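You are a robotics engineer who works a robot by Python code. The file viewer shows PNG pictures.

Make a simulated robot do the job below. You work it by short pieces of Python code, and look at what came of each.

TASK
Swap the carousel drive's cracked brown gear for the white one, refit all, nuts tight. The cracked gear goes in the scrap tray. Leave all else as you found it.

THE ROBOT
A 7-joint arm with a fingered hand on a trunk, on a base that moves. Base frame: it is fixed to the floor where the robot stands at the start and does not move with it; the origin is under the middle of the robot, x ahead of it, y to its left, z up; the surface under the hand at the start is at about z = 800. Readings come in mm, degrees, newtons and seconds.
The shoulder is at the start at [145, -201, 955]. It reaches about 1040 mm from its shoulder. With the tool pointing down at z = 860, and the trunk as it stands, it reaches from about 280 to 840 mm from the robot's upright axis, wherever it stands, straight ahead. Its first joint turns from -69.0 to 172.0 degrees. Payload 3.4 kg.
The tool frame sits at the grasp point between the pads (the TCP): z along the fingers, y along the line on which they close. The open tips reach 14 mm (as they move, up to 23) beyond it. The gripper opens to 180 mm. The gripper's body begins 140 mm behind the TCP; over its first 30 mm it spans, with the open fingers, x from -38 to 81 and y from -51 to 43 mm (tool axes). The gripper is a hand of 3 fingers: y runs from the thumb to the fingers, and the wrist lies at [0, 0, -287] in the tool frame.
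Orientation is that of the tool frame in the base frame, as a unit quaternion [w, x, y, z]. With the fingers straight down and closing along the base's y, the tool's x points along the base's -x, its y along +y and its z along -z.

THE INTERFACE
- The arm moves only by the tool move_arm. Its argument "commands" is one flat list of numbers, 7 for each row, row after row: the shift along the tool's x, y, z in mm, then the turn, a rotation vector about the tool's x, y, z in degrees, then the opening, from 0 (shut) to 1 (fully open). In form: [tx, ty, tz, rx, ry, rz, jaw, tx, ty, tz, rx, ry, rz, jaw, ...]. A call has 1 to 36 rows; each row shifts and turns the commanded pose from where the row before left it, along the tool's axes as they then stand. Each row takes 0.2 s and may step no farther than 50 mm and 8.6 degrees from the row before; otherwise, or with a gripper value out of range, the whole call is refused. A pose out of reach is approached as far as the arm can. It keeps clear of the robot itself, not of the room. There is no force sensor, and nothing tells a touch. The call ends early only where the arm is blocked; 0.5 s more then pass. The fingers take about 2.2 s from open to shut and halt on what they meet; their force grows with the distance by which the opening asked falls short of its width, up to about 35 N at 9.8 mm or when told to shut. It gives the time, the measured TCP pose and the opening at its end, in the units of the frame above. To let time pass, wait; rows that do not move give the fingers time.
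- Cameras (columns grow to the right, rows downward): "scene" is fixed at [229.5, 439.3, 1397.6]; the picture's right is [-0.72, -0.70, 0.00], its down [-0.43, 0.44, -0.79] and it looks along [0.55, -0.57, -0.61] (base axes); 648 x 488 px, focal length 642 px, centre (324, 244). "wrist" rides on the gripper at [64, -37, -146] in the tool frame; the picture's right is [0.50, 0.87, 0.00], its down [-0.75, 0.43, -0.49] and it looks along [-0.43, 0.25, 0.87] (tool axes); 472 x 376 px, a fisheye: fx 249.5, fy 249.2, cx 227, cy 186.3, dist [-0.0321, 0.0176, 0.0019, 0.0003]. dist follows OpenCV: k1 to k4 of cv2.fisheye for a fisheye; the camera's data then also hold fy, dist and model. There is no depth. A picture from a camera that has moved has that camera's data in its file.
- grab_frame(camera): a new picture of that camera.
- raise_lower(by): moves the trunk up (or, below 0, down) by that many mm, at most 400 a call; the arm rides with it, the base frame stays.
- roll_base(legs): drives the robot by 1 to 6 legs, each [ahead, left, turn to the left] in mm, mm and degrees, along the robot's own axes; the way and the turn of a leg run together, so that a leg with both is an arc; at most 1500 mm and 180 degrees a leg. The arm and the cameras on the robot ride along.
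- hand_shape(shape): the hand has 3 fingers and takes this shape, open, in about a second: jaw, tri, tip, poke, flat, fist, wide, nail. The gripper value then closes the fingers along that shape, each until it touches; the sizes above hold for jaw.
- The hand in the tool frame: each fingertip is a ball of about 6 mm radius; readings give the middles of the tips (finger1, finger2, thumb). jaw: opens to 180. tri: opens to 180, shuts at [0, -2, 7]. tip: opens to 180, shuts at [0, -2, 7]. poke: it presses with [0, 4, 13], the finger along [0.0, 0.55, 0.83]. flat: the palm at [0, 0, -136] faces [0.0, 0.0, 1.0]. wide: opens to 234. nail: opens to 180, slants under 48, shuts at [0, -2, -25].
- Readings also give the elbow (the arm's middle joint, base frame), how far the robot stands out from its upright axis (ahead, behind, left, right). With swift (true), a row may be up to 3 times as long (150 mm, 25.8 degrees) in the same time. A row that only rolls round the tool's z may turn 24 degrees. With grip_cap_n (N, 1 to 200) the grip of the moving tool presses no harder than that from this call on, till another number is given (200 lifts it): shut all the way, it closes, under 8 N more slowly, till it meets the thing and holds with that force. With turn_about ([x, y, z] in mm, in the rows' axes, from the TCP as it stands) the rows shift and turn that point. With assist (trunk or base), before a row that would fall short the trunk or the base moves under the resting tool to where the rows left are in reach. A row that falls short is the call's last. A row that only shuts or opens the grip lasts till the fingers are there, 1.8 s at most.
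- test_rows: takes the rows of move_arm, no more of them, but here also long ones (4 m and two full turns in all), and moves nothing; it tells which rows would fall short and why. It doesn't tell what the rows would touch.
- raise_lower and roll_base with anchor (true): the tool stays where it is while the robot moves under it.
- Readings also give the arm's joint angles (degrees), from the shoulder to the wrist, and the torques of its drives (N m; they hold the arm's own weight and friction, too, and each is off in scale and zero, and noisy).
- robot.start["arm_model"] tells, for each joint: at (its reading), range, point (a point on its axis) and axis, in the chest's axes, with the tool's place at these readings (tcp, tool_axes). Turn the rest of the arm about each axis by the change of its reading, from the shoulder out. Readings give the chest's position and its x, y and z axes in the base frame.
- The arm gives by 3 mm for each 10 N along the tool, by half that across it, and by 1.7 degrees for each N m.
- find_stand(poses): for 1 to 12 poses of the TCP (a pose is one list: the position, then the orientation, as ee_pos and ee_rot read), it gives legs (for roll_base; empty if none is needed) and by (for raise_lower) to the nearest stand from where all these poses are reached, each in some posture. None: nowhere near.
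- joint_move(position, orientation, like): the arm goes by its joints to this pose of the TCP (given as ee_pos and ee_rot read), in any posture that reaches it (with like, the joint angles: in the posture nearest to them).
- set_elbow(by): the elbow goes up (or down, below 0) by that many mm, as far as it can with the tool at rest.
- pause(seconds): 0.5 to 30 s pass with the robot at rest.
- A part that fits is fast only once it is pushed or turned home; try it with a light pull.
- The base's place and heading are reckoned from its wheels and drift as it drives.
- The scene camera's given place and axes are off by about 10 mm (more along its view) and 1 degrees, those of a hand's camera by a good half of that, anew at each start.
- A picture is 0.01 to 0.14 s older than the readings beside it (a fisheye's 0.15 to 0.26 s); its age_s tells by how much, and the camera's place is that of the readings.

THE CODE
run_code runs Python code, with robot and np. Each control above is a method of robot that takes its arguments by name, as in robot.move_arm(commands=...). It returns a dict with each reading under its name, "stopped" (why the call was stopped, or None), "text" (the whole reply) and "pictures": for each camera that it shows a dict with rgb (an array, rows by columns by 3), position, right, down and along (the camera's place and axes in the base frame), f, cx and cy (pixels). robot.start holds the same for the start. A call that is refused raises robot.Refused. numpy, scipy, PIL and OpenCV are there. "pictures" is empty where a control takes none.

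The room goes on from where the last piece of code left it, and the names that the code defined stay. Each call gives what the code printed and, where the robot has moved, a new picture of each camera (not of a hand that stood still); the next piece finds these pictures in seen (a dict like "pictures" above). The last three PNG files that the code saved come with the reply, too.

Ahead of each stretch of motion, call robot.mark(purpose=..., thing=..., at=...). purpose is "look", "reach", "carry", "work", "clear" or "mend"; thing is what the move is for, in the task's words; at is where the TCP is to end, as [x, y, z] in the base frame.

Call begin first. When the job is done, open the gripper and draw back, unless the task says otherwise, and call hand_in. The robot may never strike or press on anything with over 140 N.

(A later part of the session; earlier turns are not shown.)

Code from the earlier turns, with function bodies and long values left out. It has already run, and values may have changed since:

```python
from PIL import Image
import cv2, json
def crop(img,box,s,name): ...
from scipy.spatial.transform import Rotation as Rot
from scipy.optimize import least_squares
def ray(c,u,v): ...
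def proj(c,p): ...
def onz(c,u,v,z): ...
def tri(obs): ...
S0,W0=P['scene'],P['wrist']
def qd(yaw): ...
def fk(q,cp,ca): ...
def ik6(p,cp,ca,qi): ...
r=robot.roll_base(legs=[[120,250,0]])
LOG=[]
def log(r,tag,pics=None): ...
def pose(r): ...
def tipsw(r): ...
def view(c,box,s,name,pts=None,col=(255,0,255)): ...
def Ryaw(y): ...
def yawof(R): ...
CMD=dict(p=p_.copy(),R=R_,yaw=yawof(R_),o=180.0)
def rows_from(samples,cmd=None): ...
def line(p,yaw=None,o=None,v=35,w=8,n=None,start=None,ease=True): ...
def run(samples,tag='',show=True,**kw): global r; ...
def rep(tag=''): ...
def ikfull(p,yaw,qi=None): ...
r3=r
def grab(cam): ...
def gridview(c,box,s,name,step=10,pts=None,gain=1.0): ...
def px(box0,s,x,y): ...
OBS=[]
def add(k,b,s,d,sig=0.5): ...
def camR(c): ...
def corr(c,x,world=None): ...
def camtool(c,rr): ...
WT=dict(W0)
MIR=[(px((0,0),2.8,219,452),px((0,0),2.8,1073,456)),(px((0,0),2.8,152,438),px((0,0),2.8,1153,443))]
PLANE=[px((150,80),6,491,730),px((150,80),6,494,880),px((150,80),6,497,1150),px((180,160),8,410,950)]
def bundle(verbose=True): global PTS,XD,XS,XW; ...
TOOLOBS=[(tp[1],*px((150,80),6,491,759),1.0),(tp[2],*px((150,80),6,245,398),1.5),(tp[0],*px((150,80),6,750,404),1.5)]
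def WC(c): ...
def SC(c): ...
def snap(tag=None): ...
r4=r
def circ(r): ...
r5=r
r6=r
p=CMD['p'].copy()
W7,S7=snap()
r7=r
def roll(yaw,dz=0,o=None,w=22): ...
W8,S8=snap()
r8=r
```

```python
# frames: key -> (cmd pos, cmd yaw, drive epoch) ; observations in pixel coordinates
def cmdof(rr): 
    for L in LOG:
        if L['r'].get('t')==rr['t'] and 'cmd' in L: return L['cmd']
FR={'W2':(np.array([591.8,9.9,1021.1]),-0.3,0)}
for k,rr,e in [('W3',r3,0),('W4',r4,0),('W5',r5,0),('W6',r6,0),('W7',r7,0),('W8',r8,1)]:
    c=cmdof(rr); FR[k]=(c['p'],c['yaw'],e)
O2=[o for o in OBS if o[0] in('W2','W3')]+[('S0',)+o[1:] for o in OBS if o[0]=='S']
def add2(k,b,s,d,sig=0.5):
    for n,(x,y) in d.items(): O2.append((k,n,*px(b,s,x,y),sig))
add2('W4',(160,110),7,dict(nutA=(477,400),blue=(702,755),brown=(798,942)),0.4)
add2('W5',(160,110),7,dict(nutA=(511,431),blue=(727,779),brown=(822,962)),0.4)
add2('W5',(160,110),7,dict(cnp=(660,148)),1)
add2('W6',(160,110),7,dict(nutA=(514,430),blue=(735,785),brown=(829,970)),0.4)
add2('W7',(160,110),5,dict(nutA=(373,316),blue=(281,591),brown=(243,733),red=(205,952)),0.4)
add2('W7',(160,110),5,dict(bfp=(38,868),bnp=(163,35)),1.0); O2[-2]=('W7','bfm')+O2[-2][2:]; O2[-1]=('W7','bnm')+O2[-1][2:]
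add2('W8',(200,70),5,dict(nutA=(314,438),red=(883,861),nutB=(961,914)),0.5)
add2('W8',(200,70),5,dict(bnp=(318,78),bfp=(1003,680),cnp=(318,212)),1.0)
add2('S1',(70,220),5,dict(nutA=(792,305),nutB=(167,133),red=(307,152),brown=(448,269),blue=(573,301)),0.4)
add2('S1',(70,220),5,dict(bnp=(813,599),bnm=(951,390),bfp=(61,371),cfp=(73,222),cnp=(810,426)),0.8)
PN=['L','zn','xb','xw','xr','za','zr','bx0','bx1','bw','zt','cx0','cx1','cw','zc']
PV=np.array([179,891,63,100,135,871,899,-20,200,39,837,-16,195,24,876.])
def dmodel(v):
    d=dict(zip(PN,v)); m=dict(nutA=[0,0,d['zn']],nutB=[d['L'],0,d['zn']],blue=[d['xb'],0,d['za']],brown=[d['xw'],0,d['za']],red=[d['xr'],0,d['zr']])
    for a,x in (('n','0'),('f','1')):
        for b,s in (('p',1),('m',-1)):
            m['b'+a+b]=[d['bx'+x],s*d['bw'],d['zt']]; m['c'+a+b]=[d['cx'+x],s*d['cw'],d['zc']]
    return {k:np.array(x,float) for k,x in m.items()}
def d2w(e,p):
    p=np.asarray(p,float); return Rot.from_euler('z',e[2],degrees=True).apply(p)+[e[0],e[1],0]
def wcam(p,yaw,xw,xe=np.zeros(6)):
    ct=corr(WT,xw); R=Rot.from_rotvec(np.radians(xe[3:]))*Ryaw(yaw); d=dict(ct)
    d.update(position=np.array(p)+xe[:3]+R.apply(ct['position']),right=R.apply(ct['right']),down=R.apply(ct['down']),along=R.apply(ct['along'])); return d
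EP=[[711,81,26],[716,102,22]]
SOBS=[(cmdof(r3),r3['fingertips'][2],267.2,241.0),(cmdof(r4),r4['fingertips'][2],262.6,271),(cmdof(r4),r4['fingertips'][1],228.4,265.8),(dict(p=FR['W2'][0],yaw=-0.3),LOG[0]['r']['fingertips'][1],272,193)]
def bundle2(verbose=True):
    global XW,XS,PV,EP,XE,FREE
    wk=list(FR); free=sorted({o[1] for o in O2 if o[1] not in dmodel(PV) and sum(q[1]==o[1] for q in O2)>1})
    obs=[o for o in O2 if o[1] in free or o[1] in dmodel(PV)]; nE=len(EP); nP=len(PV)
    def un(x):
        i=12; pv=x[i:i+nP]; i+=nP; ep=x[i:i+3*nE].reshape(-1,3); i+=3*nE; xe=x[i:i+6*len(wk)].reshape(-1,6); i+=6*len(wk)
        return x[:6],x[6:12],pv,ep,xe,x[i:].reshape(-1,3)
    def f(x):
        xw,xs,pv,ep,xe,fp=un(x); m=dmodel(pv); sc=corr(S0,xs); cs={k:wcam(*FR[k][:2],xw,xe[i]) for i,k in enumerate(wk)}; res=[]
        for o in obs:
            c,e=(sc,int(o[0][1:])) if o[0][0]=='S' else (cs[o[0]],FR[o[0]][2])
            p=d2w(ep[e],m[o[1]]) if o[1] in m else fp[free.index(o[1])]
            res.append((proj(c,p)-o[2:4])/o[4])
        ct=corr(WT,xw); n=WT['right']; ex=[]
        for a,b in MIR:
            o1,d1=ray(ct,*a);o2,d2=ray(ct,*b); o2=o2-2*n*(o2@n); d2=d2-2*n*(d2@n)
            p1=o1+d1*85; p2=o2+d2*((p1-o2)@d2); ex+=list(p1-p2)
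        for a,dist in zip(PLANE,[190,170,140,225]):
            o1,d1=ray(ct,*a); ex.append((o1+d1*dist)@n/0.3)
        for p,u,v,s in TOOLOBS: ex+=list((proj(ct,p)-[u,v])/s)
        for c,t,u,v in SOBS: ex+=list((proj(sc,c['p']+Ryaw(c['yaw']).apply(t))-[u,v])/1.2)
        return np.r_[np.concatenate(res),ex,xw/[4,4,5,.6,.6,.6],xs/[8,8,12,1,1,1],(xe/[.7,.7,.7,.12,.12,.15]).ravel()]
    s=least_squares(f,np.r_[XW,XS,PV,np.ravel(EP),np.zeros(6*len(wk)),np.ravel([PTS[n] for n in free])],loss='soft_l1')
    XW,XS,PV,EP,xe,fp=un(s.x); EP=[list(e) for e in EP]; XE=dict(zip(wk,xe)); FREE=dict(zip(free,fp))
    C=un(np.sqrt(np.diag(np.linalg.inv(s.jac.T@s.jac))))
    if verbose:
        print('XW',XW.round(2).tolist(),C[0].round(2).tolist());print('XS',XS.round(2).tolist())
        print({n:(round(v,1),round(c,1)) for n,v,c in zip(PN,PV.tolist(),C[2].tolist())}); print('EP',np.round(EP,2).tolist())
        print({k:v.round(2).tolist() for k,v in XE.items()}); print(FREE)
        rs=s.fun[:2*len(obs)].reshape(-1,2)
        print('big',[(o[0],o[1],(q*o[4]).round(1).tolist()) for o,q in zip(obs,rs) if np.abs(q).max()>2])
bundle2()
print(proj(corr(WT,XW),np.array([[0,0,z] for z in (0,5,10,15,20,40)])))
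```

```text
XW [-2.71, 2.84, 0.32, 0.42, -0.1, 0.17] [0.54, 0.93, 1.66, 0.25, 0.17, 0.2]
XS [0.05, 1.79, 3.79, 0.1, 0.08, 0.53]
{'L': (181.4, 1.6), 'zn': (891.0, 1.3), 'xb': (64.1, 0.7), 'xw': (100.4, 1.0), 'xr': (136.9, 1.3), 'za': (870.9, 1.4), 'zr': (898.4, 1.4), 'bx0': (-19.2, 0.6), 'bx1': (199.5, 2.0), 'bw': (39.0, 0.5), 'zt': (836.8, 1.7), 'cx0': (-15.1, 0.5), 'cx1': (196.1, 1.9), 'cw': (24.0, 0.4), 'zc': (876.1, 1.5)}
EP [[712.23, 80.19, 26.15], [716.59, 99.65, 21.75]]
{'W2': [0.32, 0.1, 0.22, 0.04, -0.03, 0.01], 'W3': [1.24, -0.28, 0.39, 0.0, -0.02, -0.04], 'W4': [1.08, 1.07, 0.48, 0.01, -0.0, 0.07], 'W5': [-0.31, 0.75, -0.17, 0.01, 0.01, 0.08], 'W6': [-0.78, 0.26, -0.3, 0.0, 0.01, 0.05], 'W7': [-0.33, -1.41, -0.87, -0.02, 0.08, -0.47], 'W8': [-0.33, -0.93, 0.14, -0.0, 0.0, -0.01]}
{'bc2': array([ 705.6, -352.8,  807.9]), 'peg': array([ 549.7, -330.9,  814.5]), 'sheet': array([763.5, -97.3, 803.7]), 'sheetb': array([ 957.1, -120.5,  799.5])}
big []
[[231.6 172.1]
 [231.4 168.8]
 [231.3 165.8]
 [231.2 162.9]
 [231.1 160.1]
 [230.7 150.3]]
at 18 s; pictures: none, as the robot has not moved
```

```python
def DW(name,e=None): 
    return d2w(e or EP[-1],dmodel(PV)[name] if isinstance(name,str) else name)
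A=DW('nutA')
robot.mark(purpose="mend",thing="near nut",at=[A[0],A[1],896.3])
p0=CMD['p'].copy()
s=line(p0+[0,0,22],n=2,ease=False)
s+=line([A[0],A[1],922],-28,38,n=15,start=s[-1],ease=False)
s+=line([A[0],A[1],896.3],-28,36,n=4,start=s[-1])
try: run(s,'mendA',grip_cap_n=6)
except robot.Refused as e: print('refused',e)
W,S=snap()
def axispts(z): return np.array([CMD['p']+[0,0,z-CMD['p'][2]]])
def WCMD(w): 
    d=wcam(CMD['p'],CMD['yaw'],XW); d['rgb']=w['rgb']; return d
gridview(WCMD(W),(160,110,310,260),7,'a.png',pts=np.vstack([axispts(891),DW('blue'),DW('brown')]))
gridview(SC(S),(180,225,280,325),10,'b.png',pts=DW('nutA'),gain=1.3)
```

```text
mendA t=23.1 pos=[715.  101.4 897.5] err=[-1.6  1.7  1.2] yaw=-27.9/-28.0 tilt=[-0.11, 0.03] open=34.1 j=[131.5, 37.0, -119.5, 90.5, -66.4, 80.5, 162.8]
   tq=[23.06, -2.57, 9.24, -3.03, 0.82, -0.05, 0.0] tips=[[21.4, 11.7, 7.7], [-21.6, 12.8, 8.4], [0.2, -25.7, 8.2]]
at 23 s; pictures: scene, wrist, a.png, b.png
```

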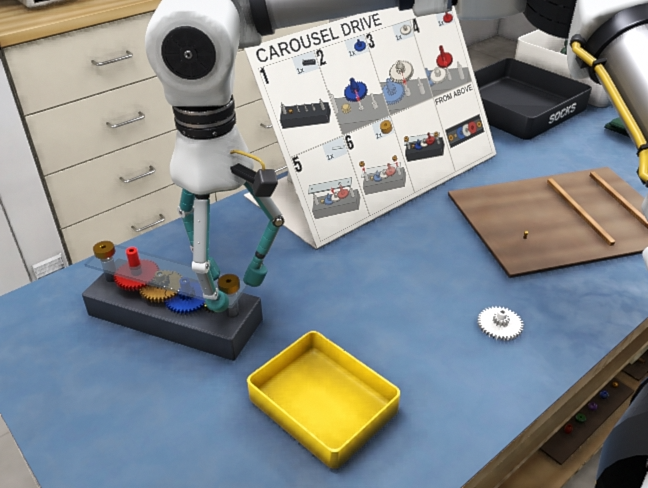

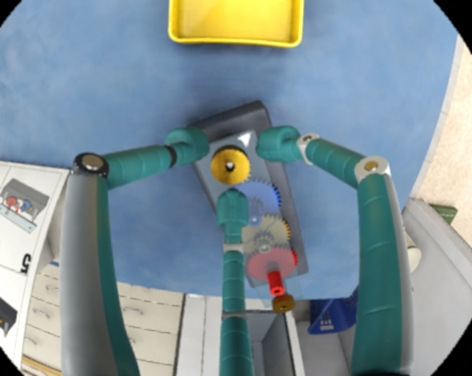

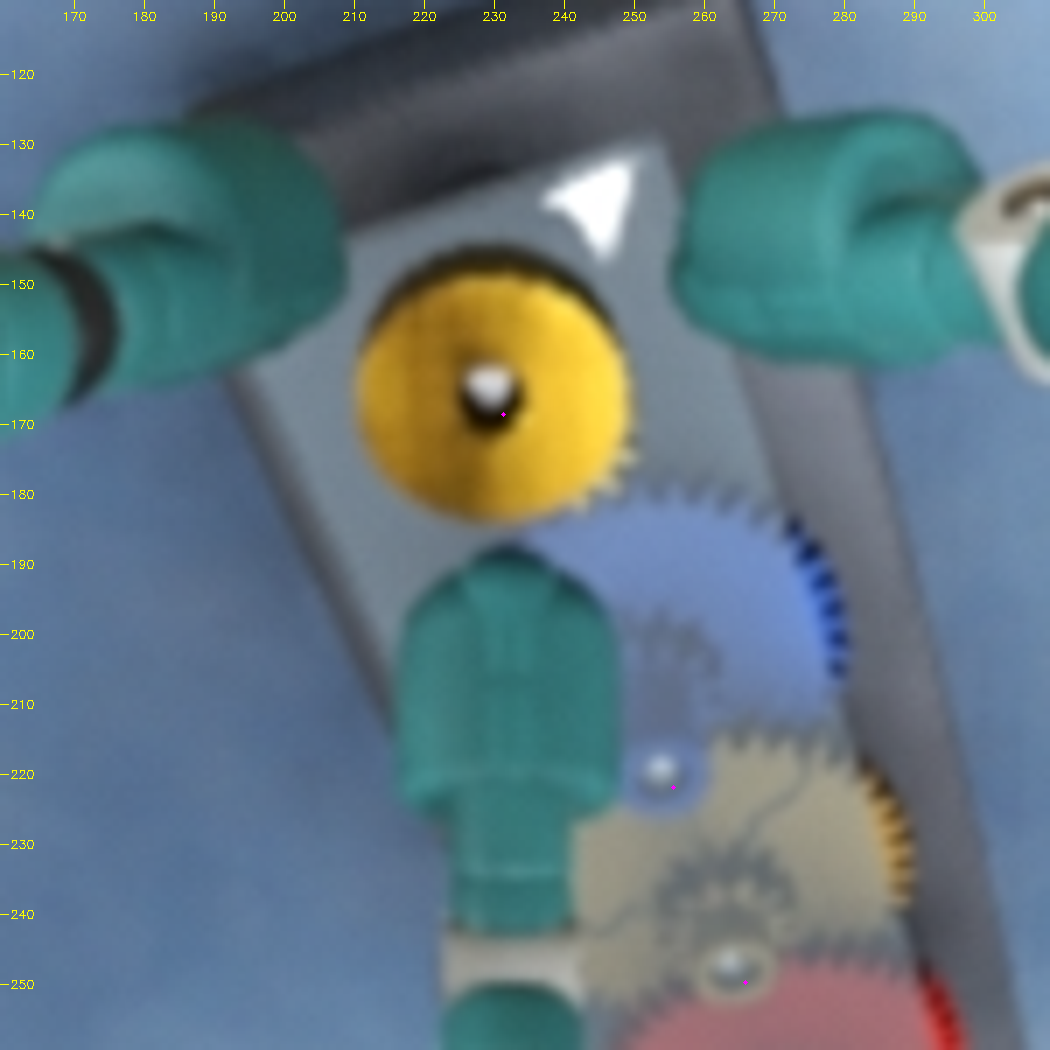

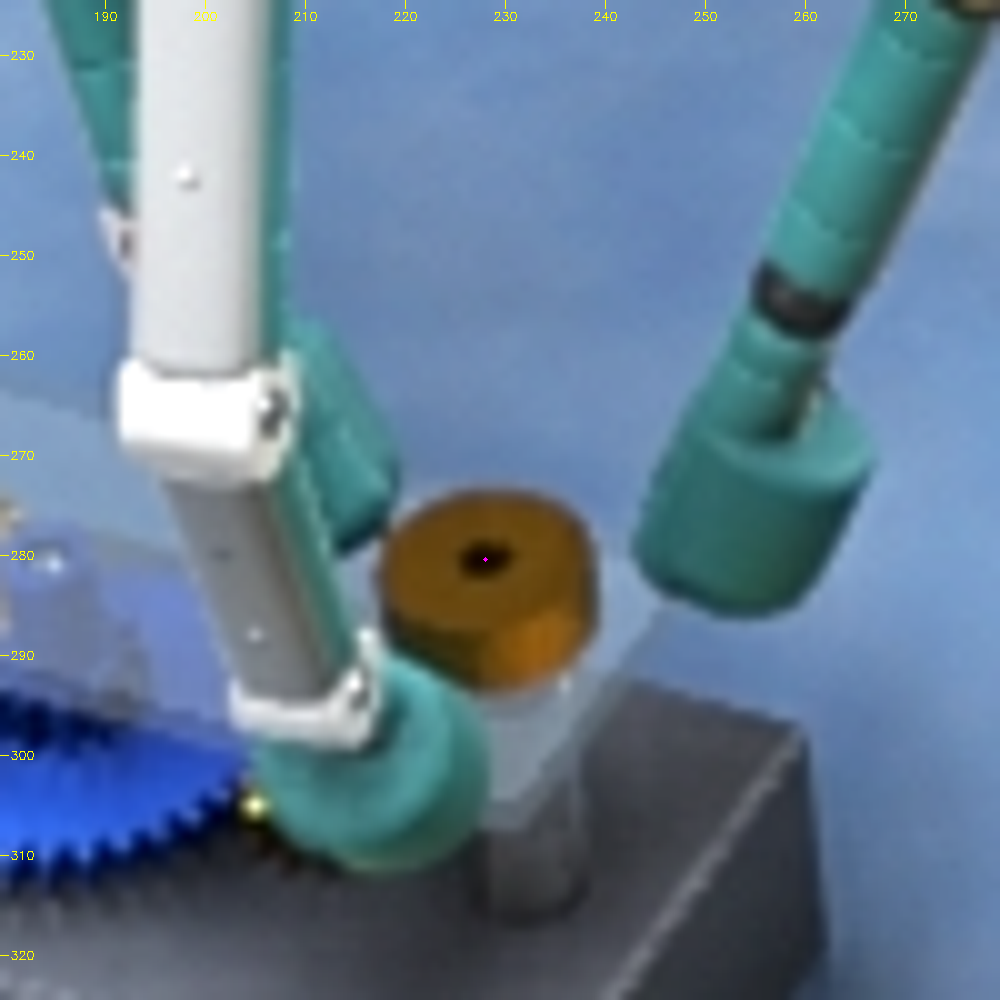

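```python
def gray(c): return cv2.cvtColor(np.asarray(c['rgb'],np.uint8),cv2.COLOR_RGB2GRAY).astype(np.float32)
def track(c1,c2,u,v,h=9,guess=(0,0)):
    a=gray(c1).astype(np.uint8);b=gray(c2).astype(np.uint8)
    p=np.array([[[u,v]]],np.float32); q,st,er=cv2.calcOpticalFlowPyrLK(a,b,p,p+np.float32(guess),winSize=(2*h+1,2*h+1),maxLevel=1,flags=cv2.OPTFLOW_USE_INITIAL_FLOW)
    return (q-p)[0,0].round(2).tolist()
Wa,Sa=W,S
r=robot.pause(seconds=1.0); log(r,'pause')['cmd']=dict(CMD); rep()
W,S=snap()
print(track(Wa,W,230,166),track(Wa,W,263,247),track(Sa,S,250,180),track(Sa,S,258,254))
```

```text
t=24.1 pos=[714.9 101.4 897.4] err=[-1.7  1.7  1.1] yaw=-27.9/-28.0 tilt=[-0.22, 0.06] open=34.1 j=[131.5, 37.1, -119.5, 90.5, -66.4, 80.5, 162.8]
   tq=[23.58, -3.09, 9.32, -3.38, 0.91, 0.06, 0.0] tips=[[21.4, 11.7, 7.7], [-21.6, 12.8, 8.4], [0.2, -25.7, 8.2]]
[0.6600000262260437, 1.1299999952316284] [0.23999999463558197, 1.5099999904632568] [0.1599999964237213, 0.4099999964237213] [0.019999999552965164, 0.27000001072883606]
at 24 s; pictures: scene, wrist
```

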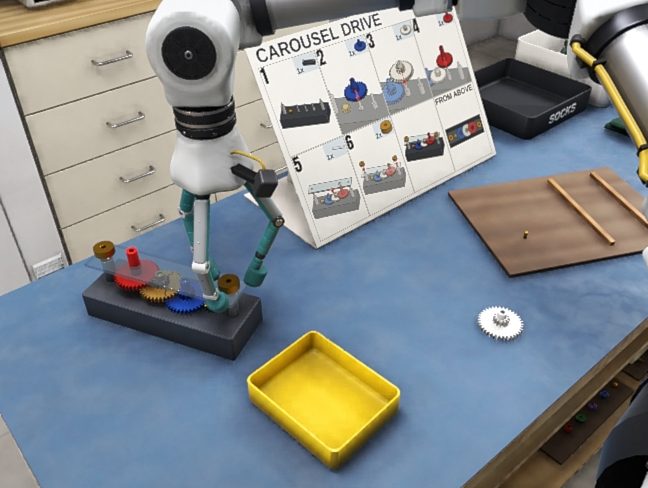

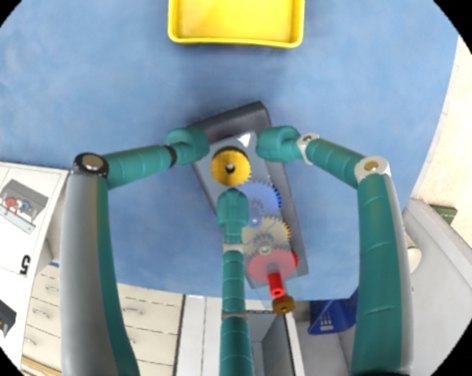

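```python
def hold(n=1,o=None): return [(CMD['p'].copy(),CMD['yaw'],CMD['o'] if o is None else o)]*n
def fin(s,n=2): return s+[s[-1]]*n
robot.mark(purpose="work",thing="near nut (unscrew)",at=[716.6,99.2,896])
p=np.array([716.6,99.2,895.8])
run([(p,-28,34),(p,-28,0)],'gripA',grip_cap_n=6); print(circ(r))
Wg,Sg=snap()
run(fin(roll(72,0.7,w=17),1),'turnA'); print(circ(r))
W,S=snap()
def pair(a,b,box,s,name,gain=1.0):
    ims=[np.array(Image.fromarray(np.clip(np.asarray(c['rgb'],float)*gain,0,255).astype(np.uint8)).crop(box).resize((int((box[2]-box[0])*s),int((box[3]-box[1])*s)),Image.BICUBIC)) for c in (a,b)]
    Image.fromarray(np.hstack(ims)).save(name)
pair(Wg,W,(180,120,290,250),6,'a.png'); pair(Sg,S,(185,240,270,325),8,'b.png',1.3)
print('drive shift',track(Sg,S,103,246),track(Sg,S,233,345),'nut',track(Sg,S,228,280,4))
```

```text
gripA t=25.4 pos=[714.9 100.6 896.6] err=[-1.7  1.4  0.8] yaw=-27.9/-28.0 tilt=[-0.22, 0.06] open=19.3 j=[131.5, 37.2, -119.5, 90.6, -66.5, 80.4, 162.8]
   tq=[23.76, -3.52, 9.67, -3.28, 0.94, -0.13, 0.03] tips=[[14.5, 9.2, 7.4], [-14.8, 9.6, 7.4], [-0.1, -16.0, 6.8]]
(array([-0.3,  0.9, 16.9]), array([0.7, 0.7, 0. ]))
turnA t=27.2 pos=[716.5  98.3 895.7] err=[-0.1 -0.9 -0.8] yaw=72.2/72.0 tilt=[-0.19, -0.14] open=21.5 j=[124.8, 38.9, -110.1, 89.8, -72.0, 85.7, 64.3]
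   tq=[24.21, -4.44, 11.61, -2.76, 1.52, -0.71, -0.04] tips=[[14.5, 9.2, 7.4], [-14.1, 9.3, 6.4], [-0.1, -16.0, 6.8]]
(array([ 0.2,  0.7, 16.7]), array([-0.7,  0. ,  0. ]))
drive shift [-0.029999999329447746, 0.0] [-0.20999999344348907, 0.1899999976158142] nut [0.27000001072883606, -5.090000152587891]
at 27 s; pictures: scene, wrist, a.png, b.png
```

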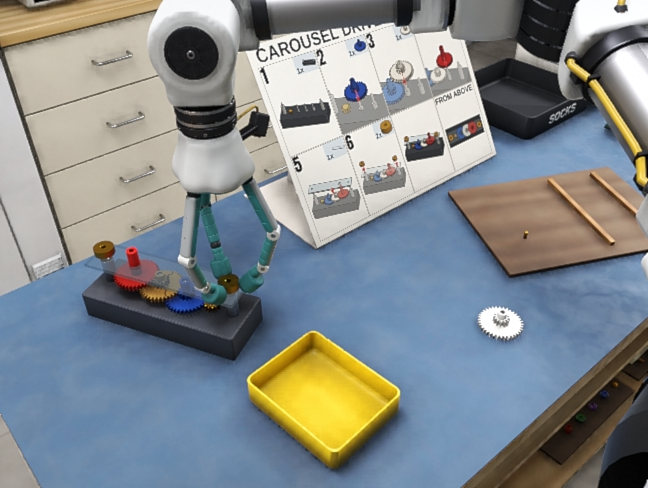

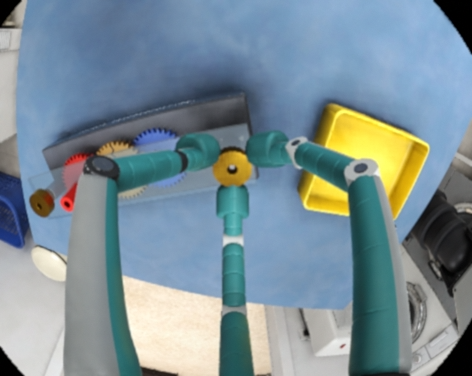

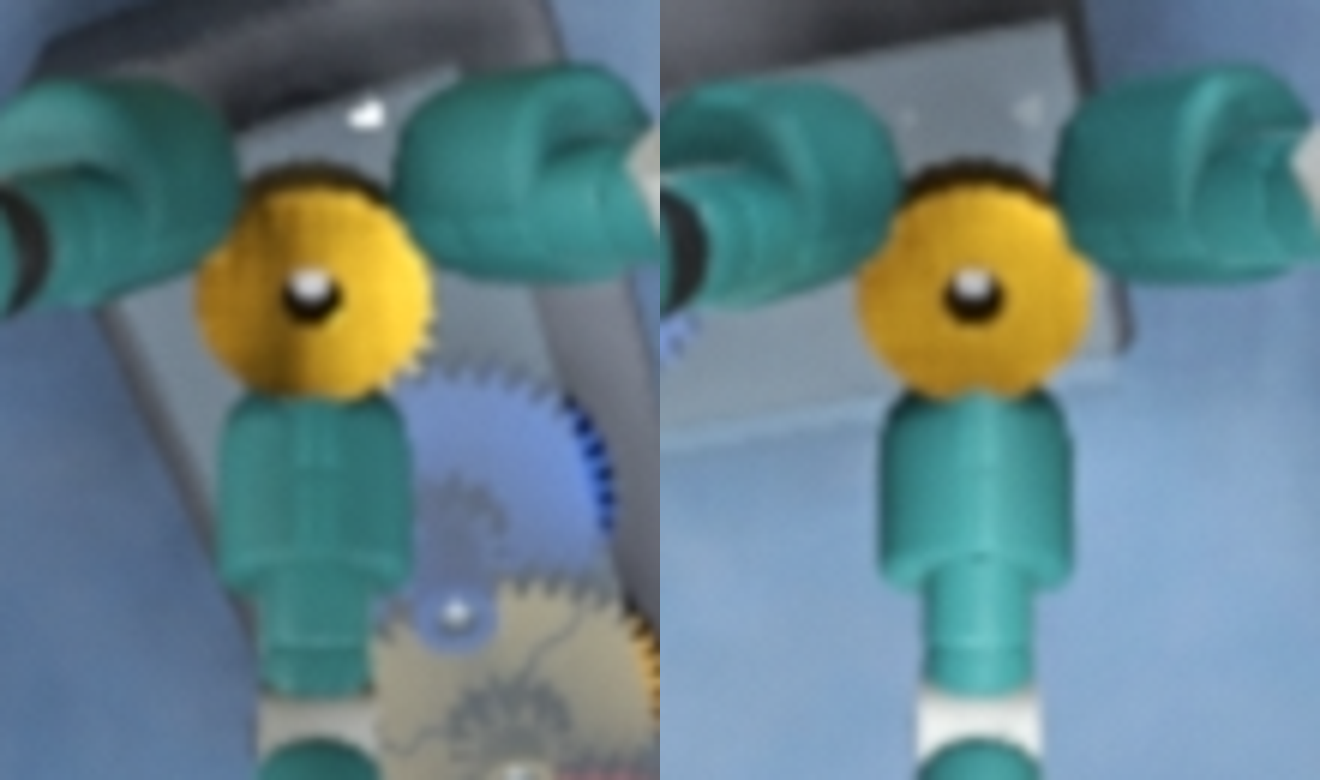

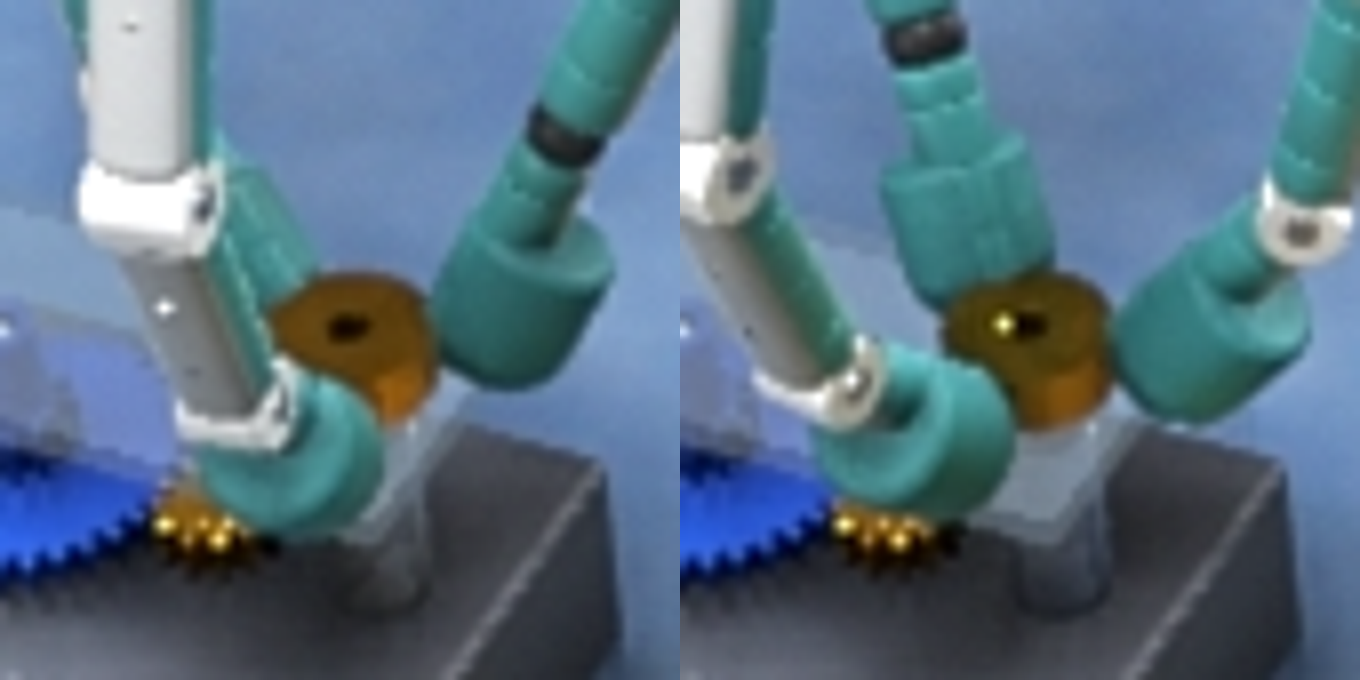

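```python
run(fin(roll(298,0.0,w=19),1),'turnA'); print(circ(r))
W,S=snap()
pair(Wg,W,(180,120,290,250),6,'a.png'); pair(Sg,S,(185,240,270,325),8,'b.png',1.3)
print('drive shift',track(Sg,S,103,246),track(Sg,S,233,345))
```

```text
turnA t=30.2 pos=[715.2 101.  895.8] err=[-1.4  1.8 -0.7] yaw=-62.0/298.0 tilt=[-0.14, 0.22] open=21.6 j=[115.2, 40.4, -95.5, 89.6, -79.6, 93.6, -159.2]
   tq=[24.98, -1.66, 10.92, -2.59, 0.47, -0.18, -0.07] tips=[[13.3, 8.6, 6.3], [-15.1, 8.5, 6.8], [-0.1, -16.0, 6.8]]
(array([-0.9,  0.4, 16.4]), array([ 0.7, -0.6,  0. ]))
drive shift [0.0, 0.0] [-0.14000000059604645, 0.05000000074505806]
at 30 s; pictures: scene, wrist, a.png, b.png
```

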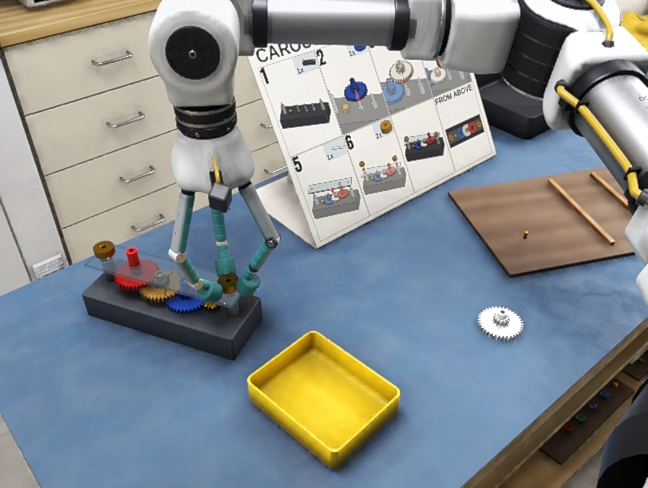

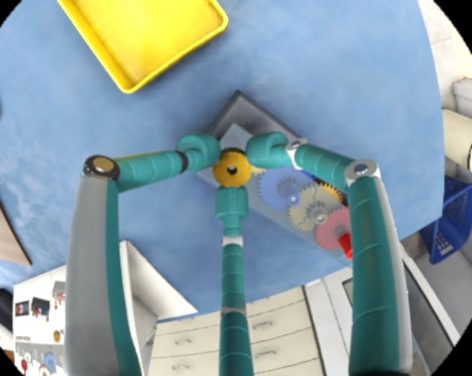

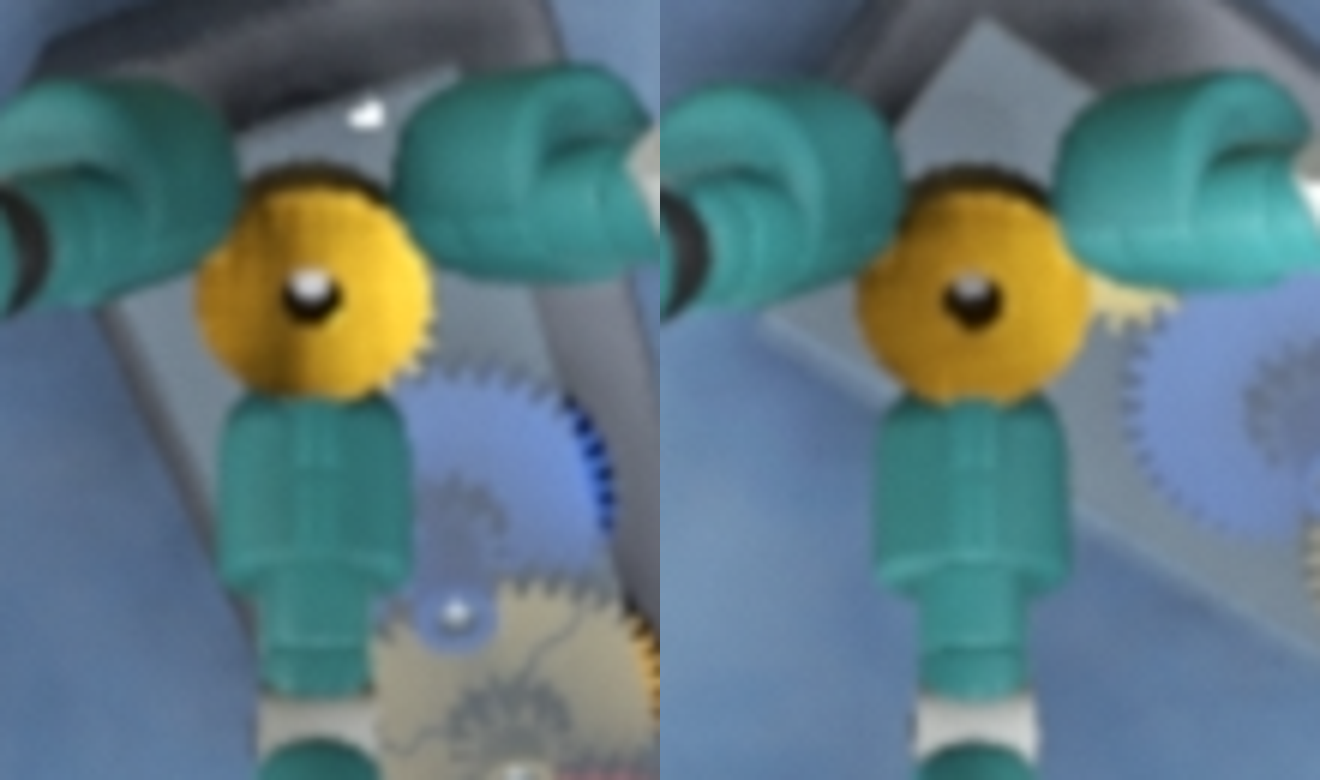

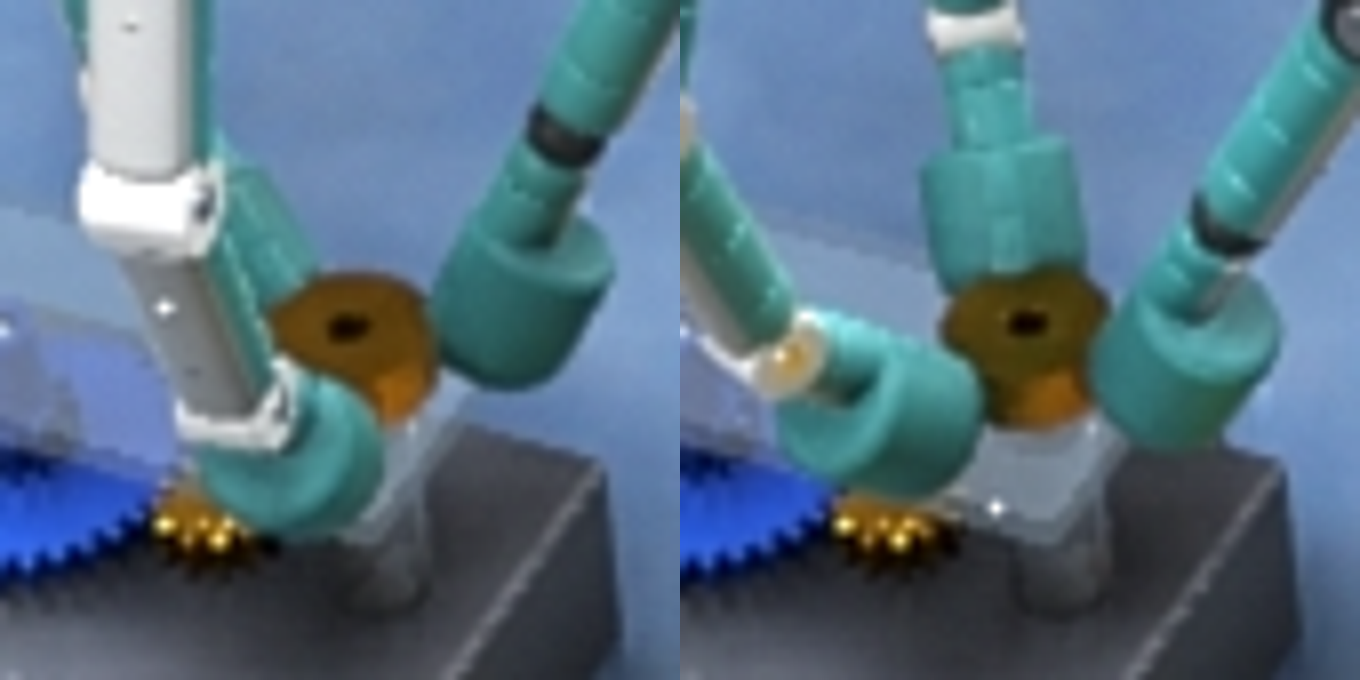

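```python
def hole(c,u,v,h=3.2):
    g=np.asarray(c['rgb'],float)[...,0]
    for _ in range(4):
        yy,xx=np.mgrid[int(v)-6:int(v)+8,int(u)-6:int(u)+8]; d=np.hypot((xx-u),(yy-v)/0.75); m=d<h+0.6
        bg=np.median(g[yy,xx][(d>h+0.8)&(d<h+2.5)]); w=np.clip(bg*0.85-g[yy,xx],0,None)*m
        u,v=(w*xx).sum()/w.sum(),(w*yy).sum()/w.sum()
    return np.array([u,v])
print(hole(Sg,228,280.4).round(2).tolist(),hole(S,228,280).round(2).tolist())
def stroke(y0,y1,zg,dz,tag,oo=30,cap=6,xy=None):
    p=CMD['p'].copy(); q=p.copy(); q[2]=zg
    if xy is not None: q[:2]=xy
    s=[(p,CMD['yaw'],oo)]
    s+=line(q,y0,oo,n=int(np.ceil(abs(y0-CMD['yaw'])/23.5)),start=s[-1],ease=False)
    s+=[(q,y0,0)]
    s+=line(q+[0,0,dz],y1,0,n=int(np.ceil(abs(y1-y0)/22)),start=s[-1],ease=False)
    run(fin(s,1),tag,grip_cap_n=cap); print('   circ',circ(r)[0])
robot.mark(purpose="work",thing="near nut (unscrew)",at=[716.6,99.2,897])
stroke(-30,300,896.0,1.2,'A2')
W,S=snap(); print(hole(S,228,279.5).round(2).tolist())
pair(Wg,W,(180,120,290,250),6,'a.png'); pair(Sg,S,(185,240,270,325),8,'b.png',1.3)
print('drive shift',track(Sg,S,103,246),track(Sg,S,233,345))
```

```text
[228.04, 280.52] [227.99, 280.06]
A2 t=38.3 pos=[715.7 101.5 898.1] err=[-0.9  2.3  0.9] yaw=-59.9/300.0 tilt=[0.06, 0.1] open=22.6 j=[114.1, 40.3, -94.5, 89.6, -80.4, 93.9, -161.1]
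   tq=[24.05, -1.06, 10.33, -1.83, 0.74, 0.15, -0.06] tips=[[12.7, 7.3, 6.6], [-15.1, 8.5, 6.8], [-0.1, -16.0, 6.8]]
   circ [-1.5 -0.  16. ]
[228.16, 279.36]
drive shift [0.0, -0.009999999776482582] [-0.10000000149011612, 0.09000000357627869]
at 38 s; pictures: scene, wrist, a.png, b.png
```

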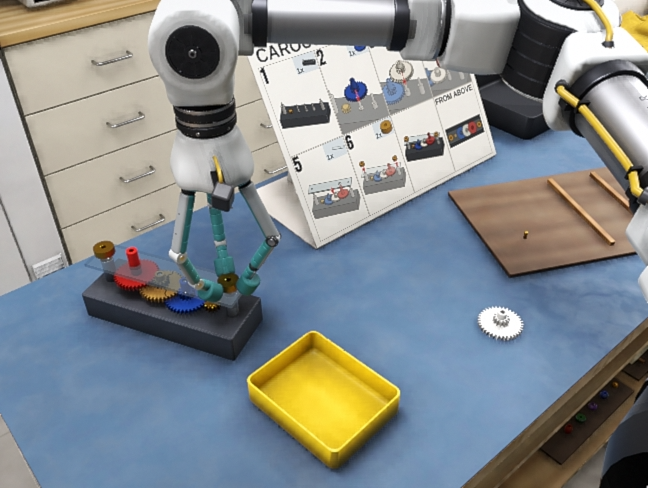

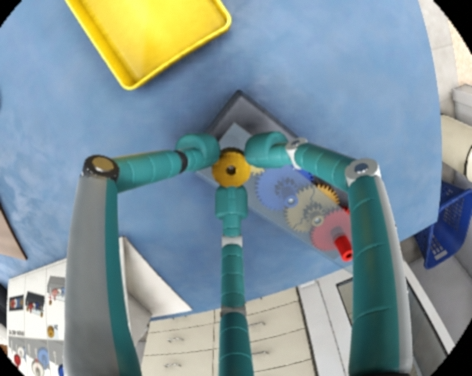

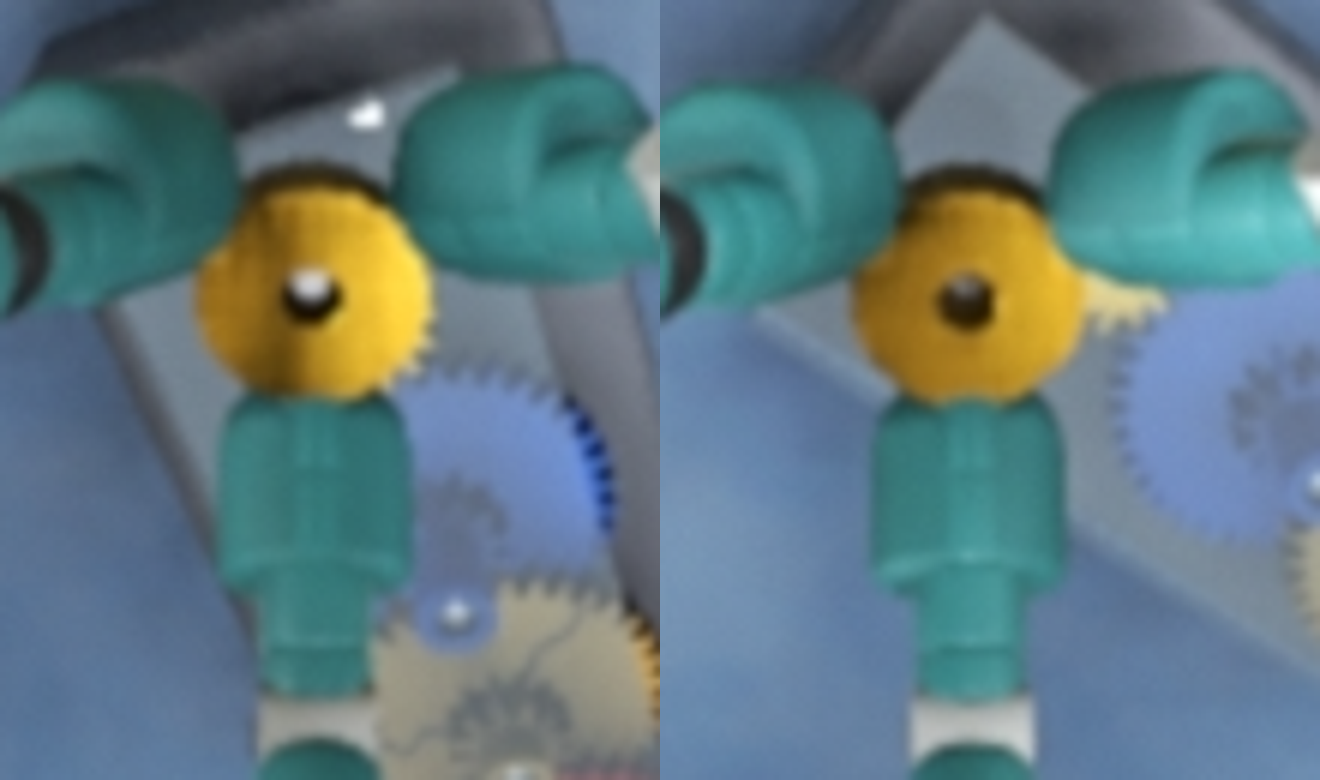

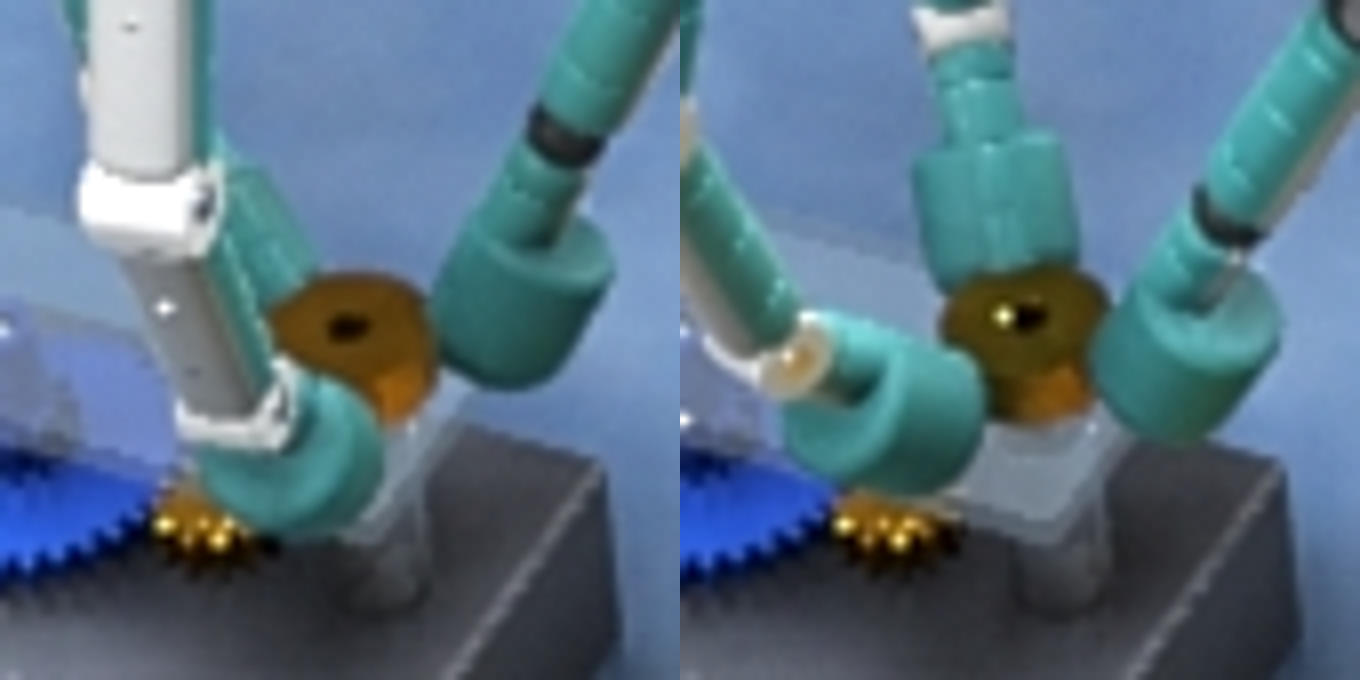

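```python
stroke(-30,300,895.8,2.2,'A3')
W,S=snap(); print(hole(S,228,278.7).round(2).tolist())
pair(Wg,W,(180,120,290,250),6,'a.png'); pair(Sg,S,(185,240,270,325),8,'b.png',1.3)
print('drive shift',track(Sg,S,103,246),track(Sg,S,233,345))
```

```text
A3 t=46.6 pos=[715.9 100.  897.6] err=[-0.7  0.8 -0.4] yaw=-59.7/300.0 tilt=[-0.08, 0.31] open=22.0 j=[114.2, 40.5, -94.7, 89.6, -80.2, 93.7, -161.3]
   tq=[24.3, -1.02, 10.3, -1.19, 1.47, 0.83, -0.07] tips=[[13.7, 9.5, 6.6], [-14.9, 9.0, 7.8], [-0.1, -16.0, 6.8]]
   circ [-0.5  0.7 16.7]
[228.04, 278.93]
drive shift [0.009999999776482582, 0.0] [-0.12999999523162842, 0.1599999964237213]
at 47 s; pictures: scene, wrist, a.png, b.png
```

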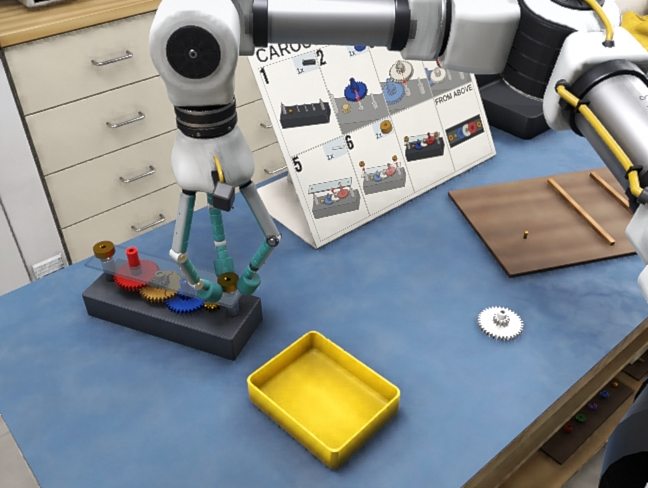

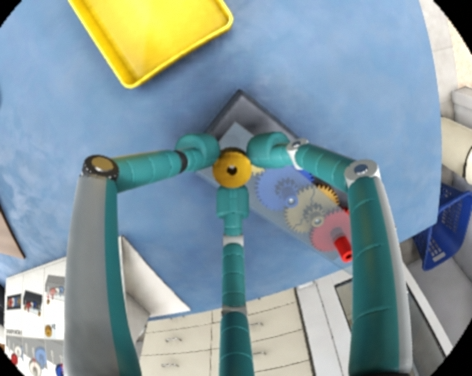

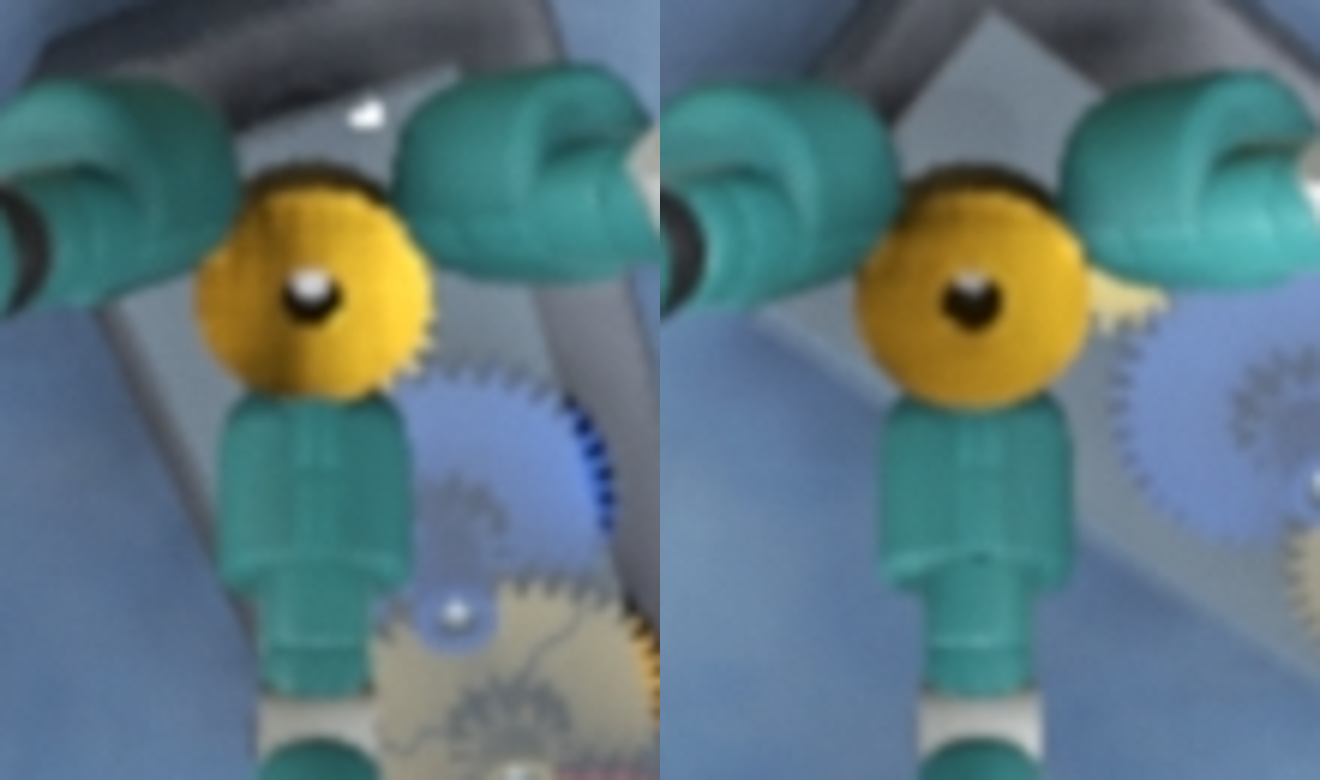

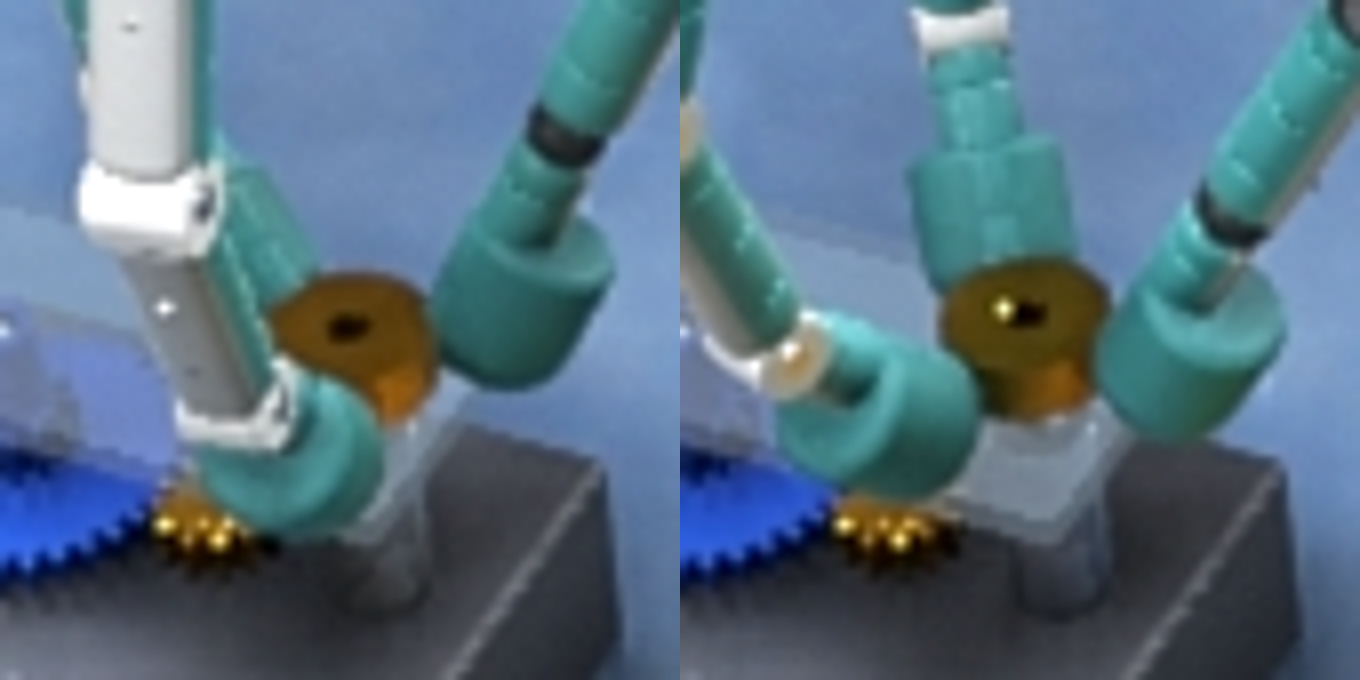

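```python
Sp,Wp=S,W
stroke(-30,300,896.5,3.0,'A4')
W,S=snap(); print(hole(S,228,278.2).round(2).tolist())
pair(Wp,W,(180,120,290,250),6,'a.png'); pair(Sp,S,(185,240,270,325),8,'b.png',1.3)
print('drive shift',track(Sg,S,103,246),track(Sg,S,233,345),'hand',track(Sp,S,200,160))
```

```text
A4 t=54.9 pos=[715.7  99.7 897.9] err=[-0.9  0.5 -1.6] yaw=-60.0/300.0 tilt=[0.0, 0.0] open=18.9 j=[114.9, 40.4, -94.9, 89.6, -80.0, 94.0, -161.2]
   tq=[25.58, -2.64, 11.87, -1.57, 1.83, 0.07, -0.06] tips=[[13.2, 9.5, 6.7], [-15.6, 8.6, 7.7], [-0.1, -16.0, 6.8]]
   circ [-0.9  0.7 16.7]
[227.84, 278.29]
drive shift [0.0, 0.019999999552965164] [-0.12999999523162842, 0.12999999523162842] hand [-0.5, -0.4399999976158142]
at 55 s; pictures: scene, wrist, a.png, b.png
```

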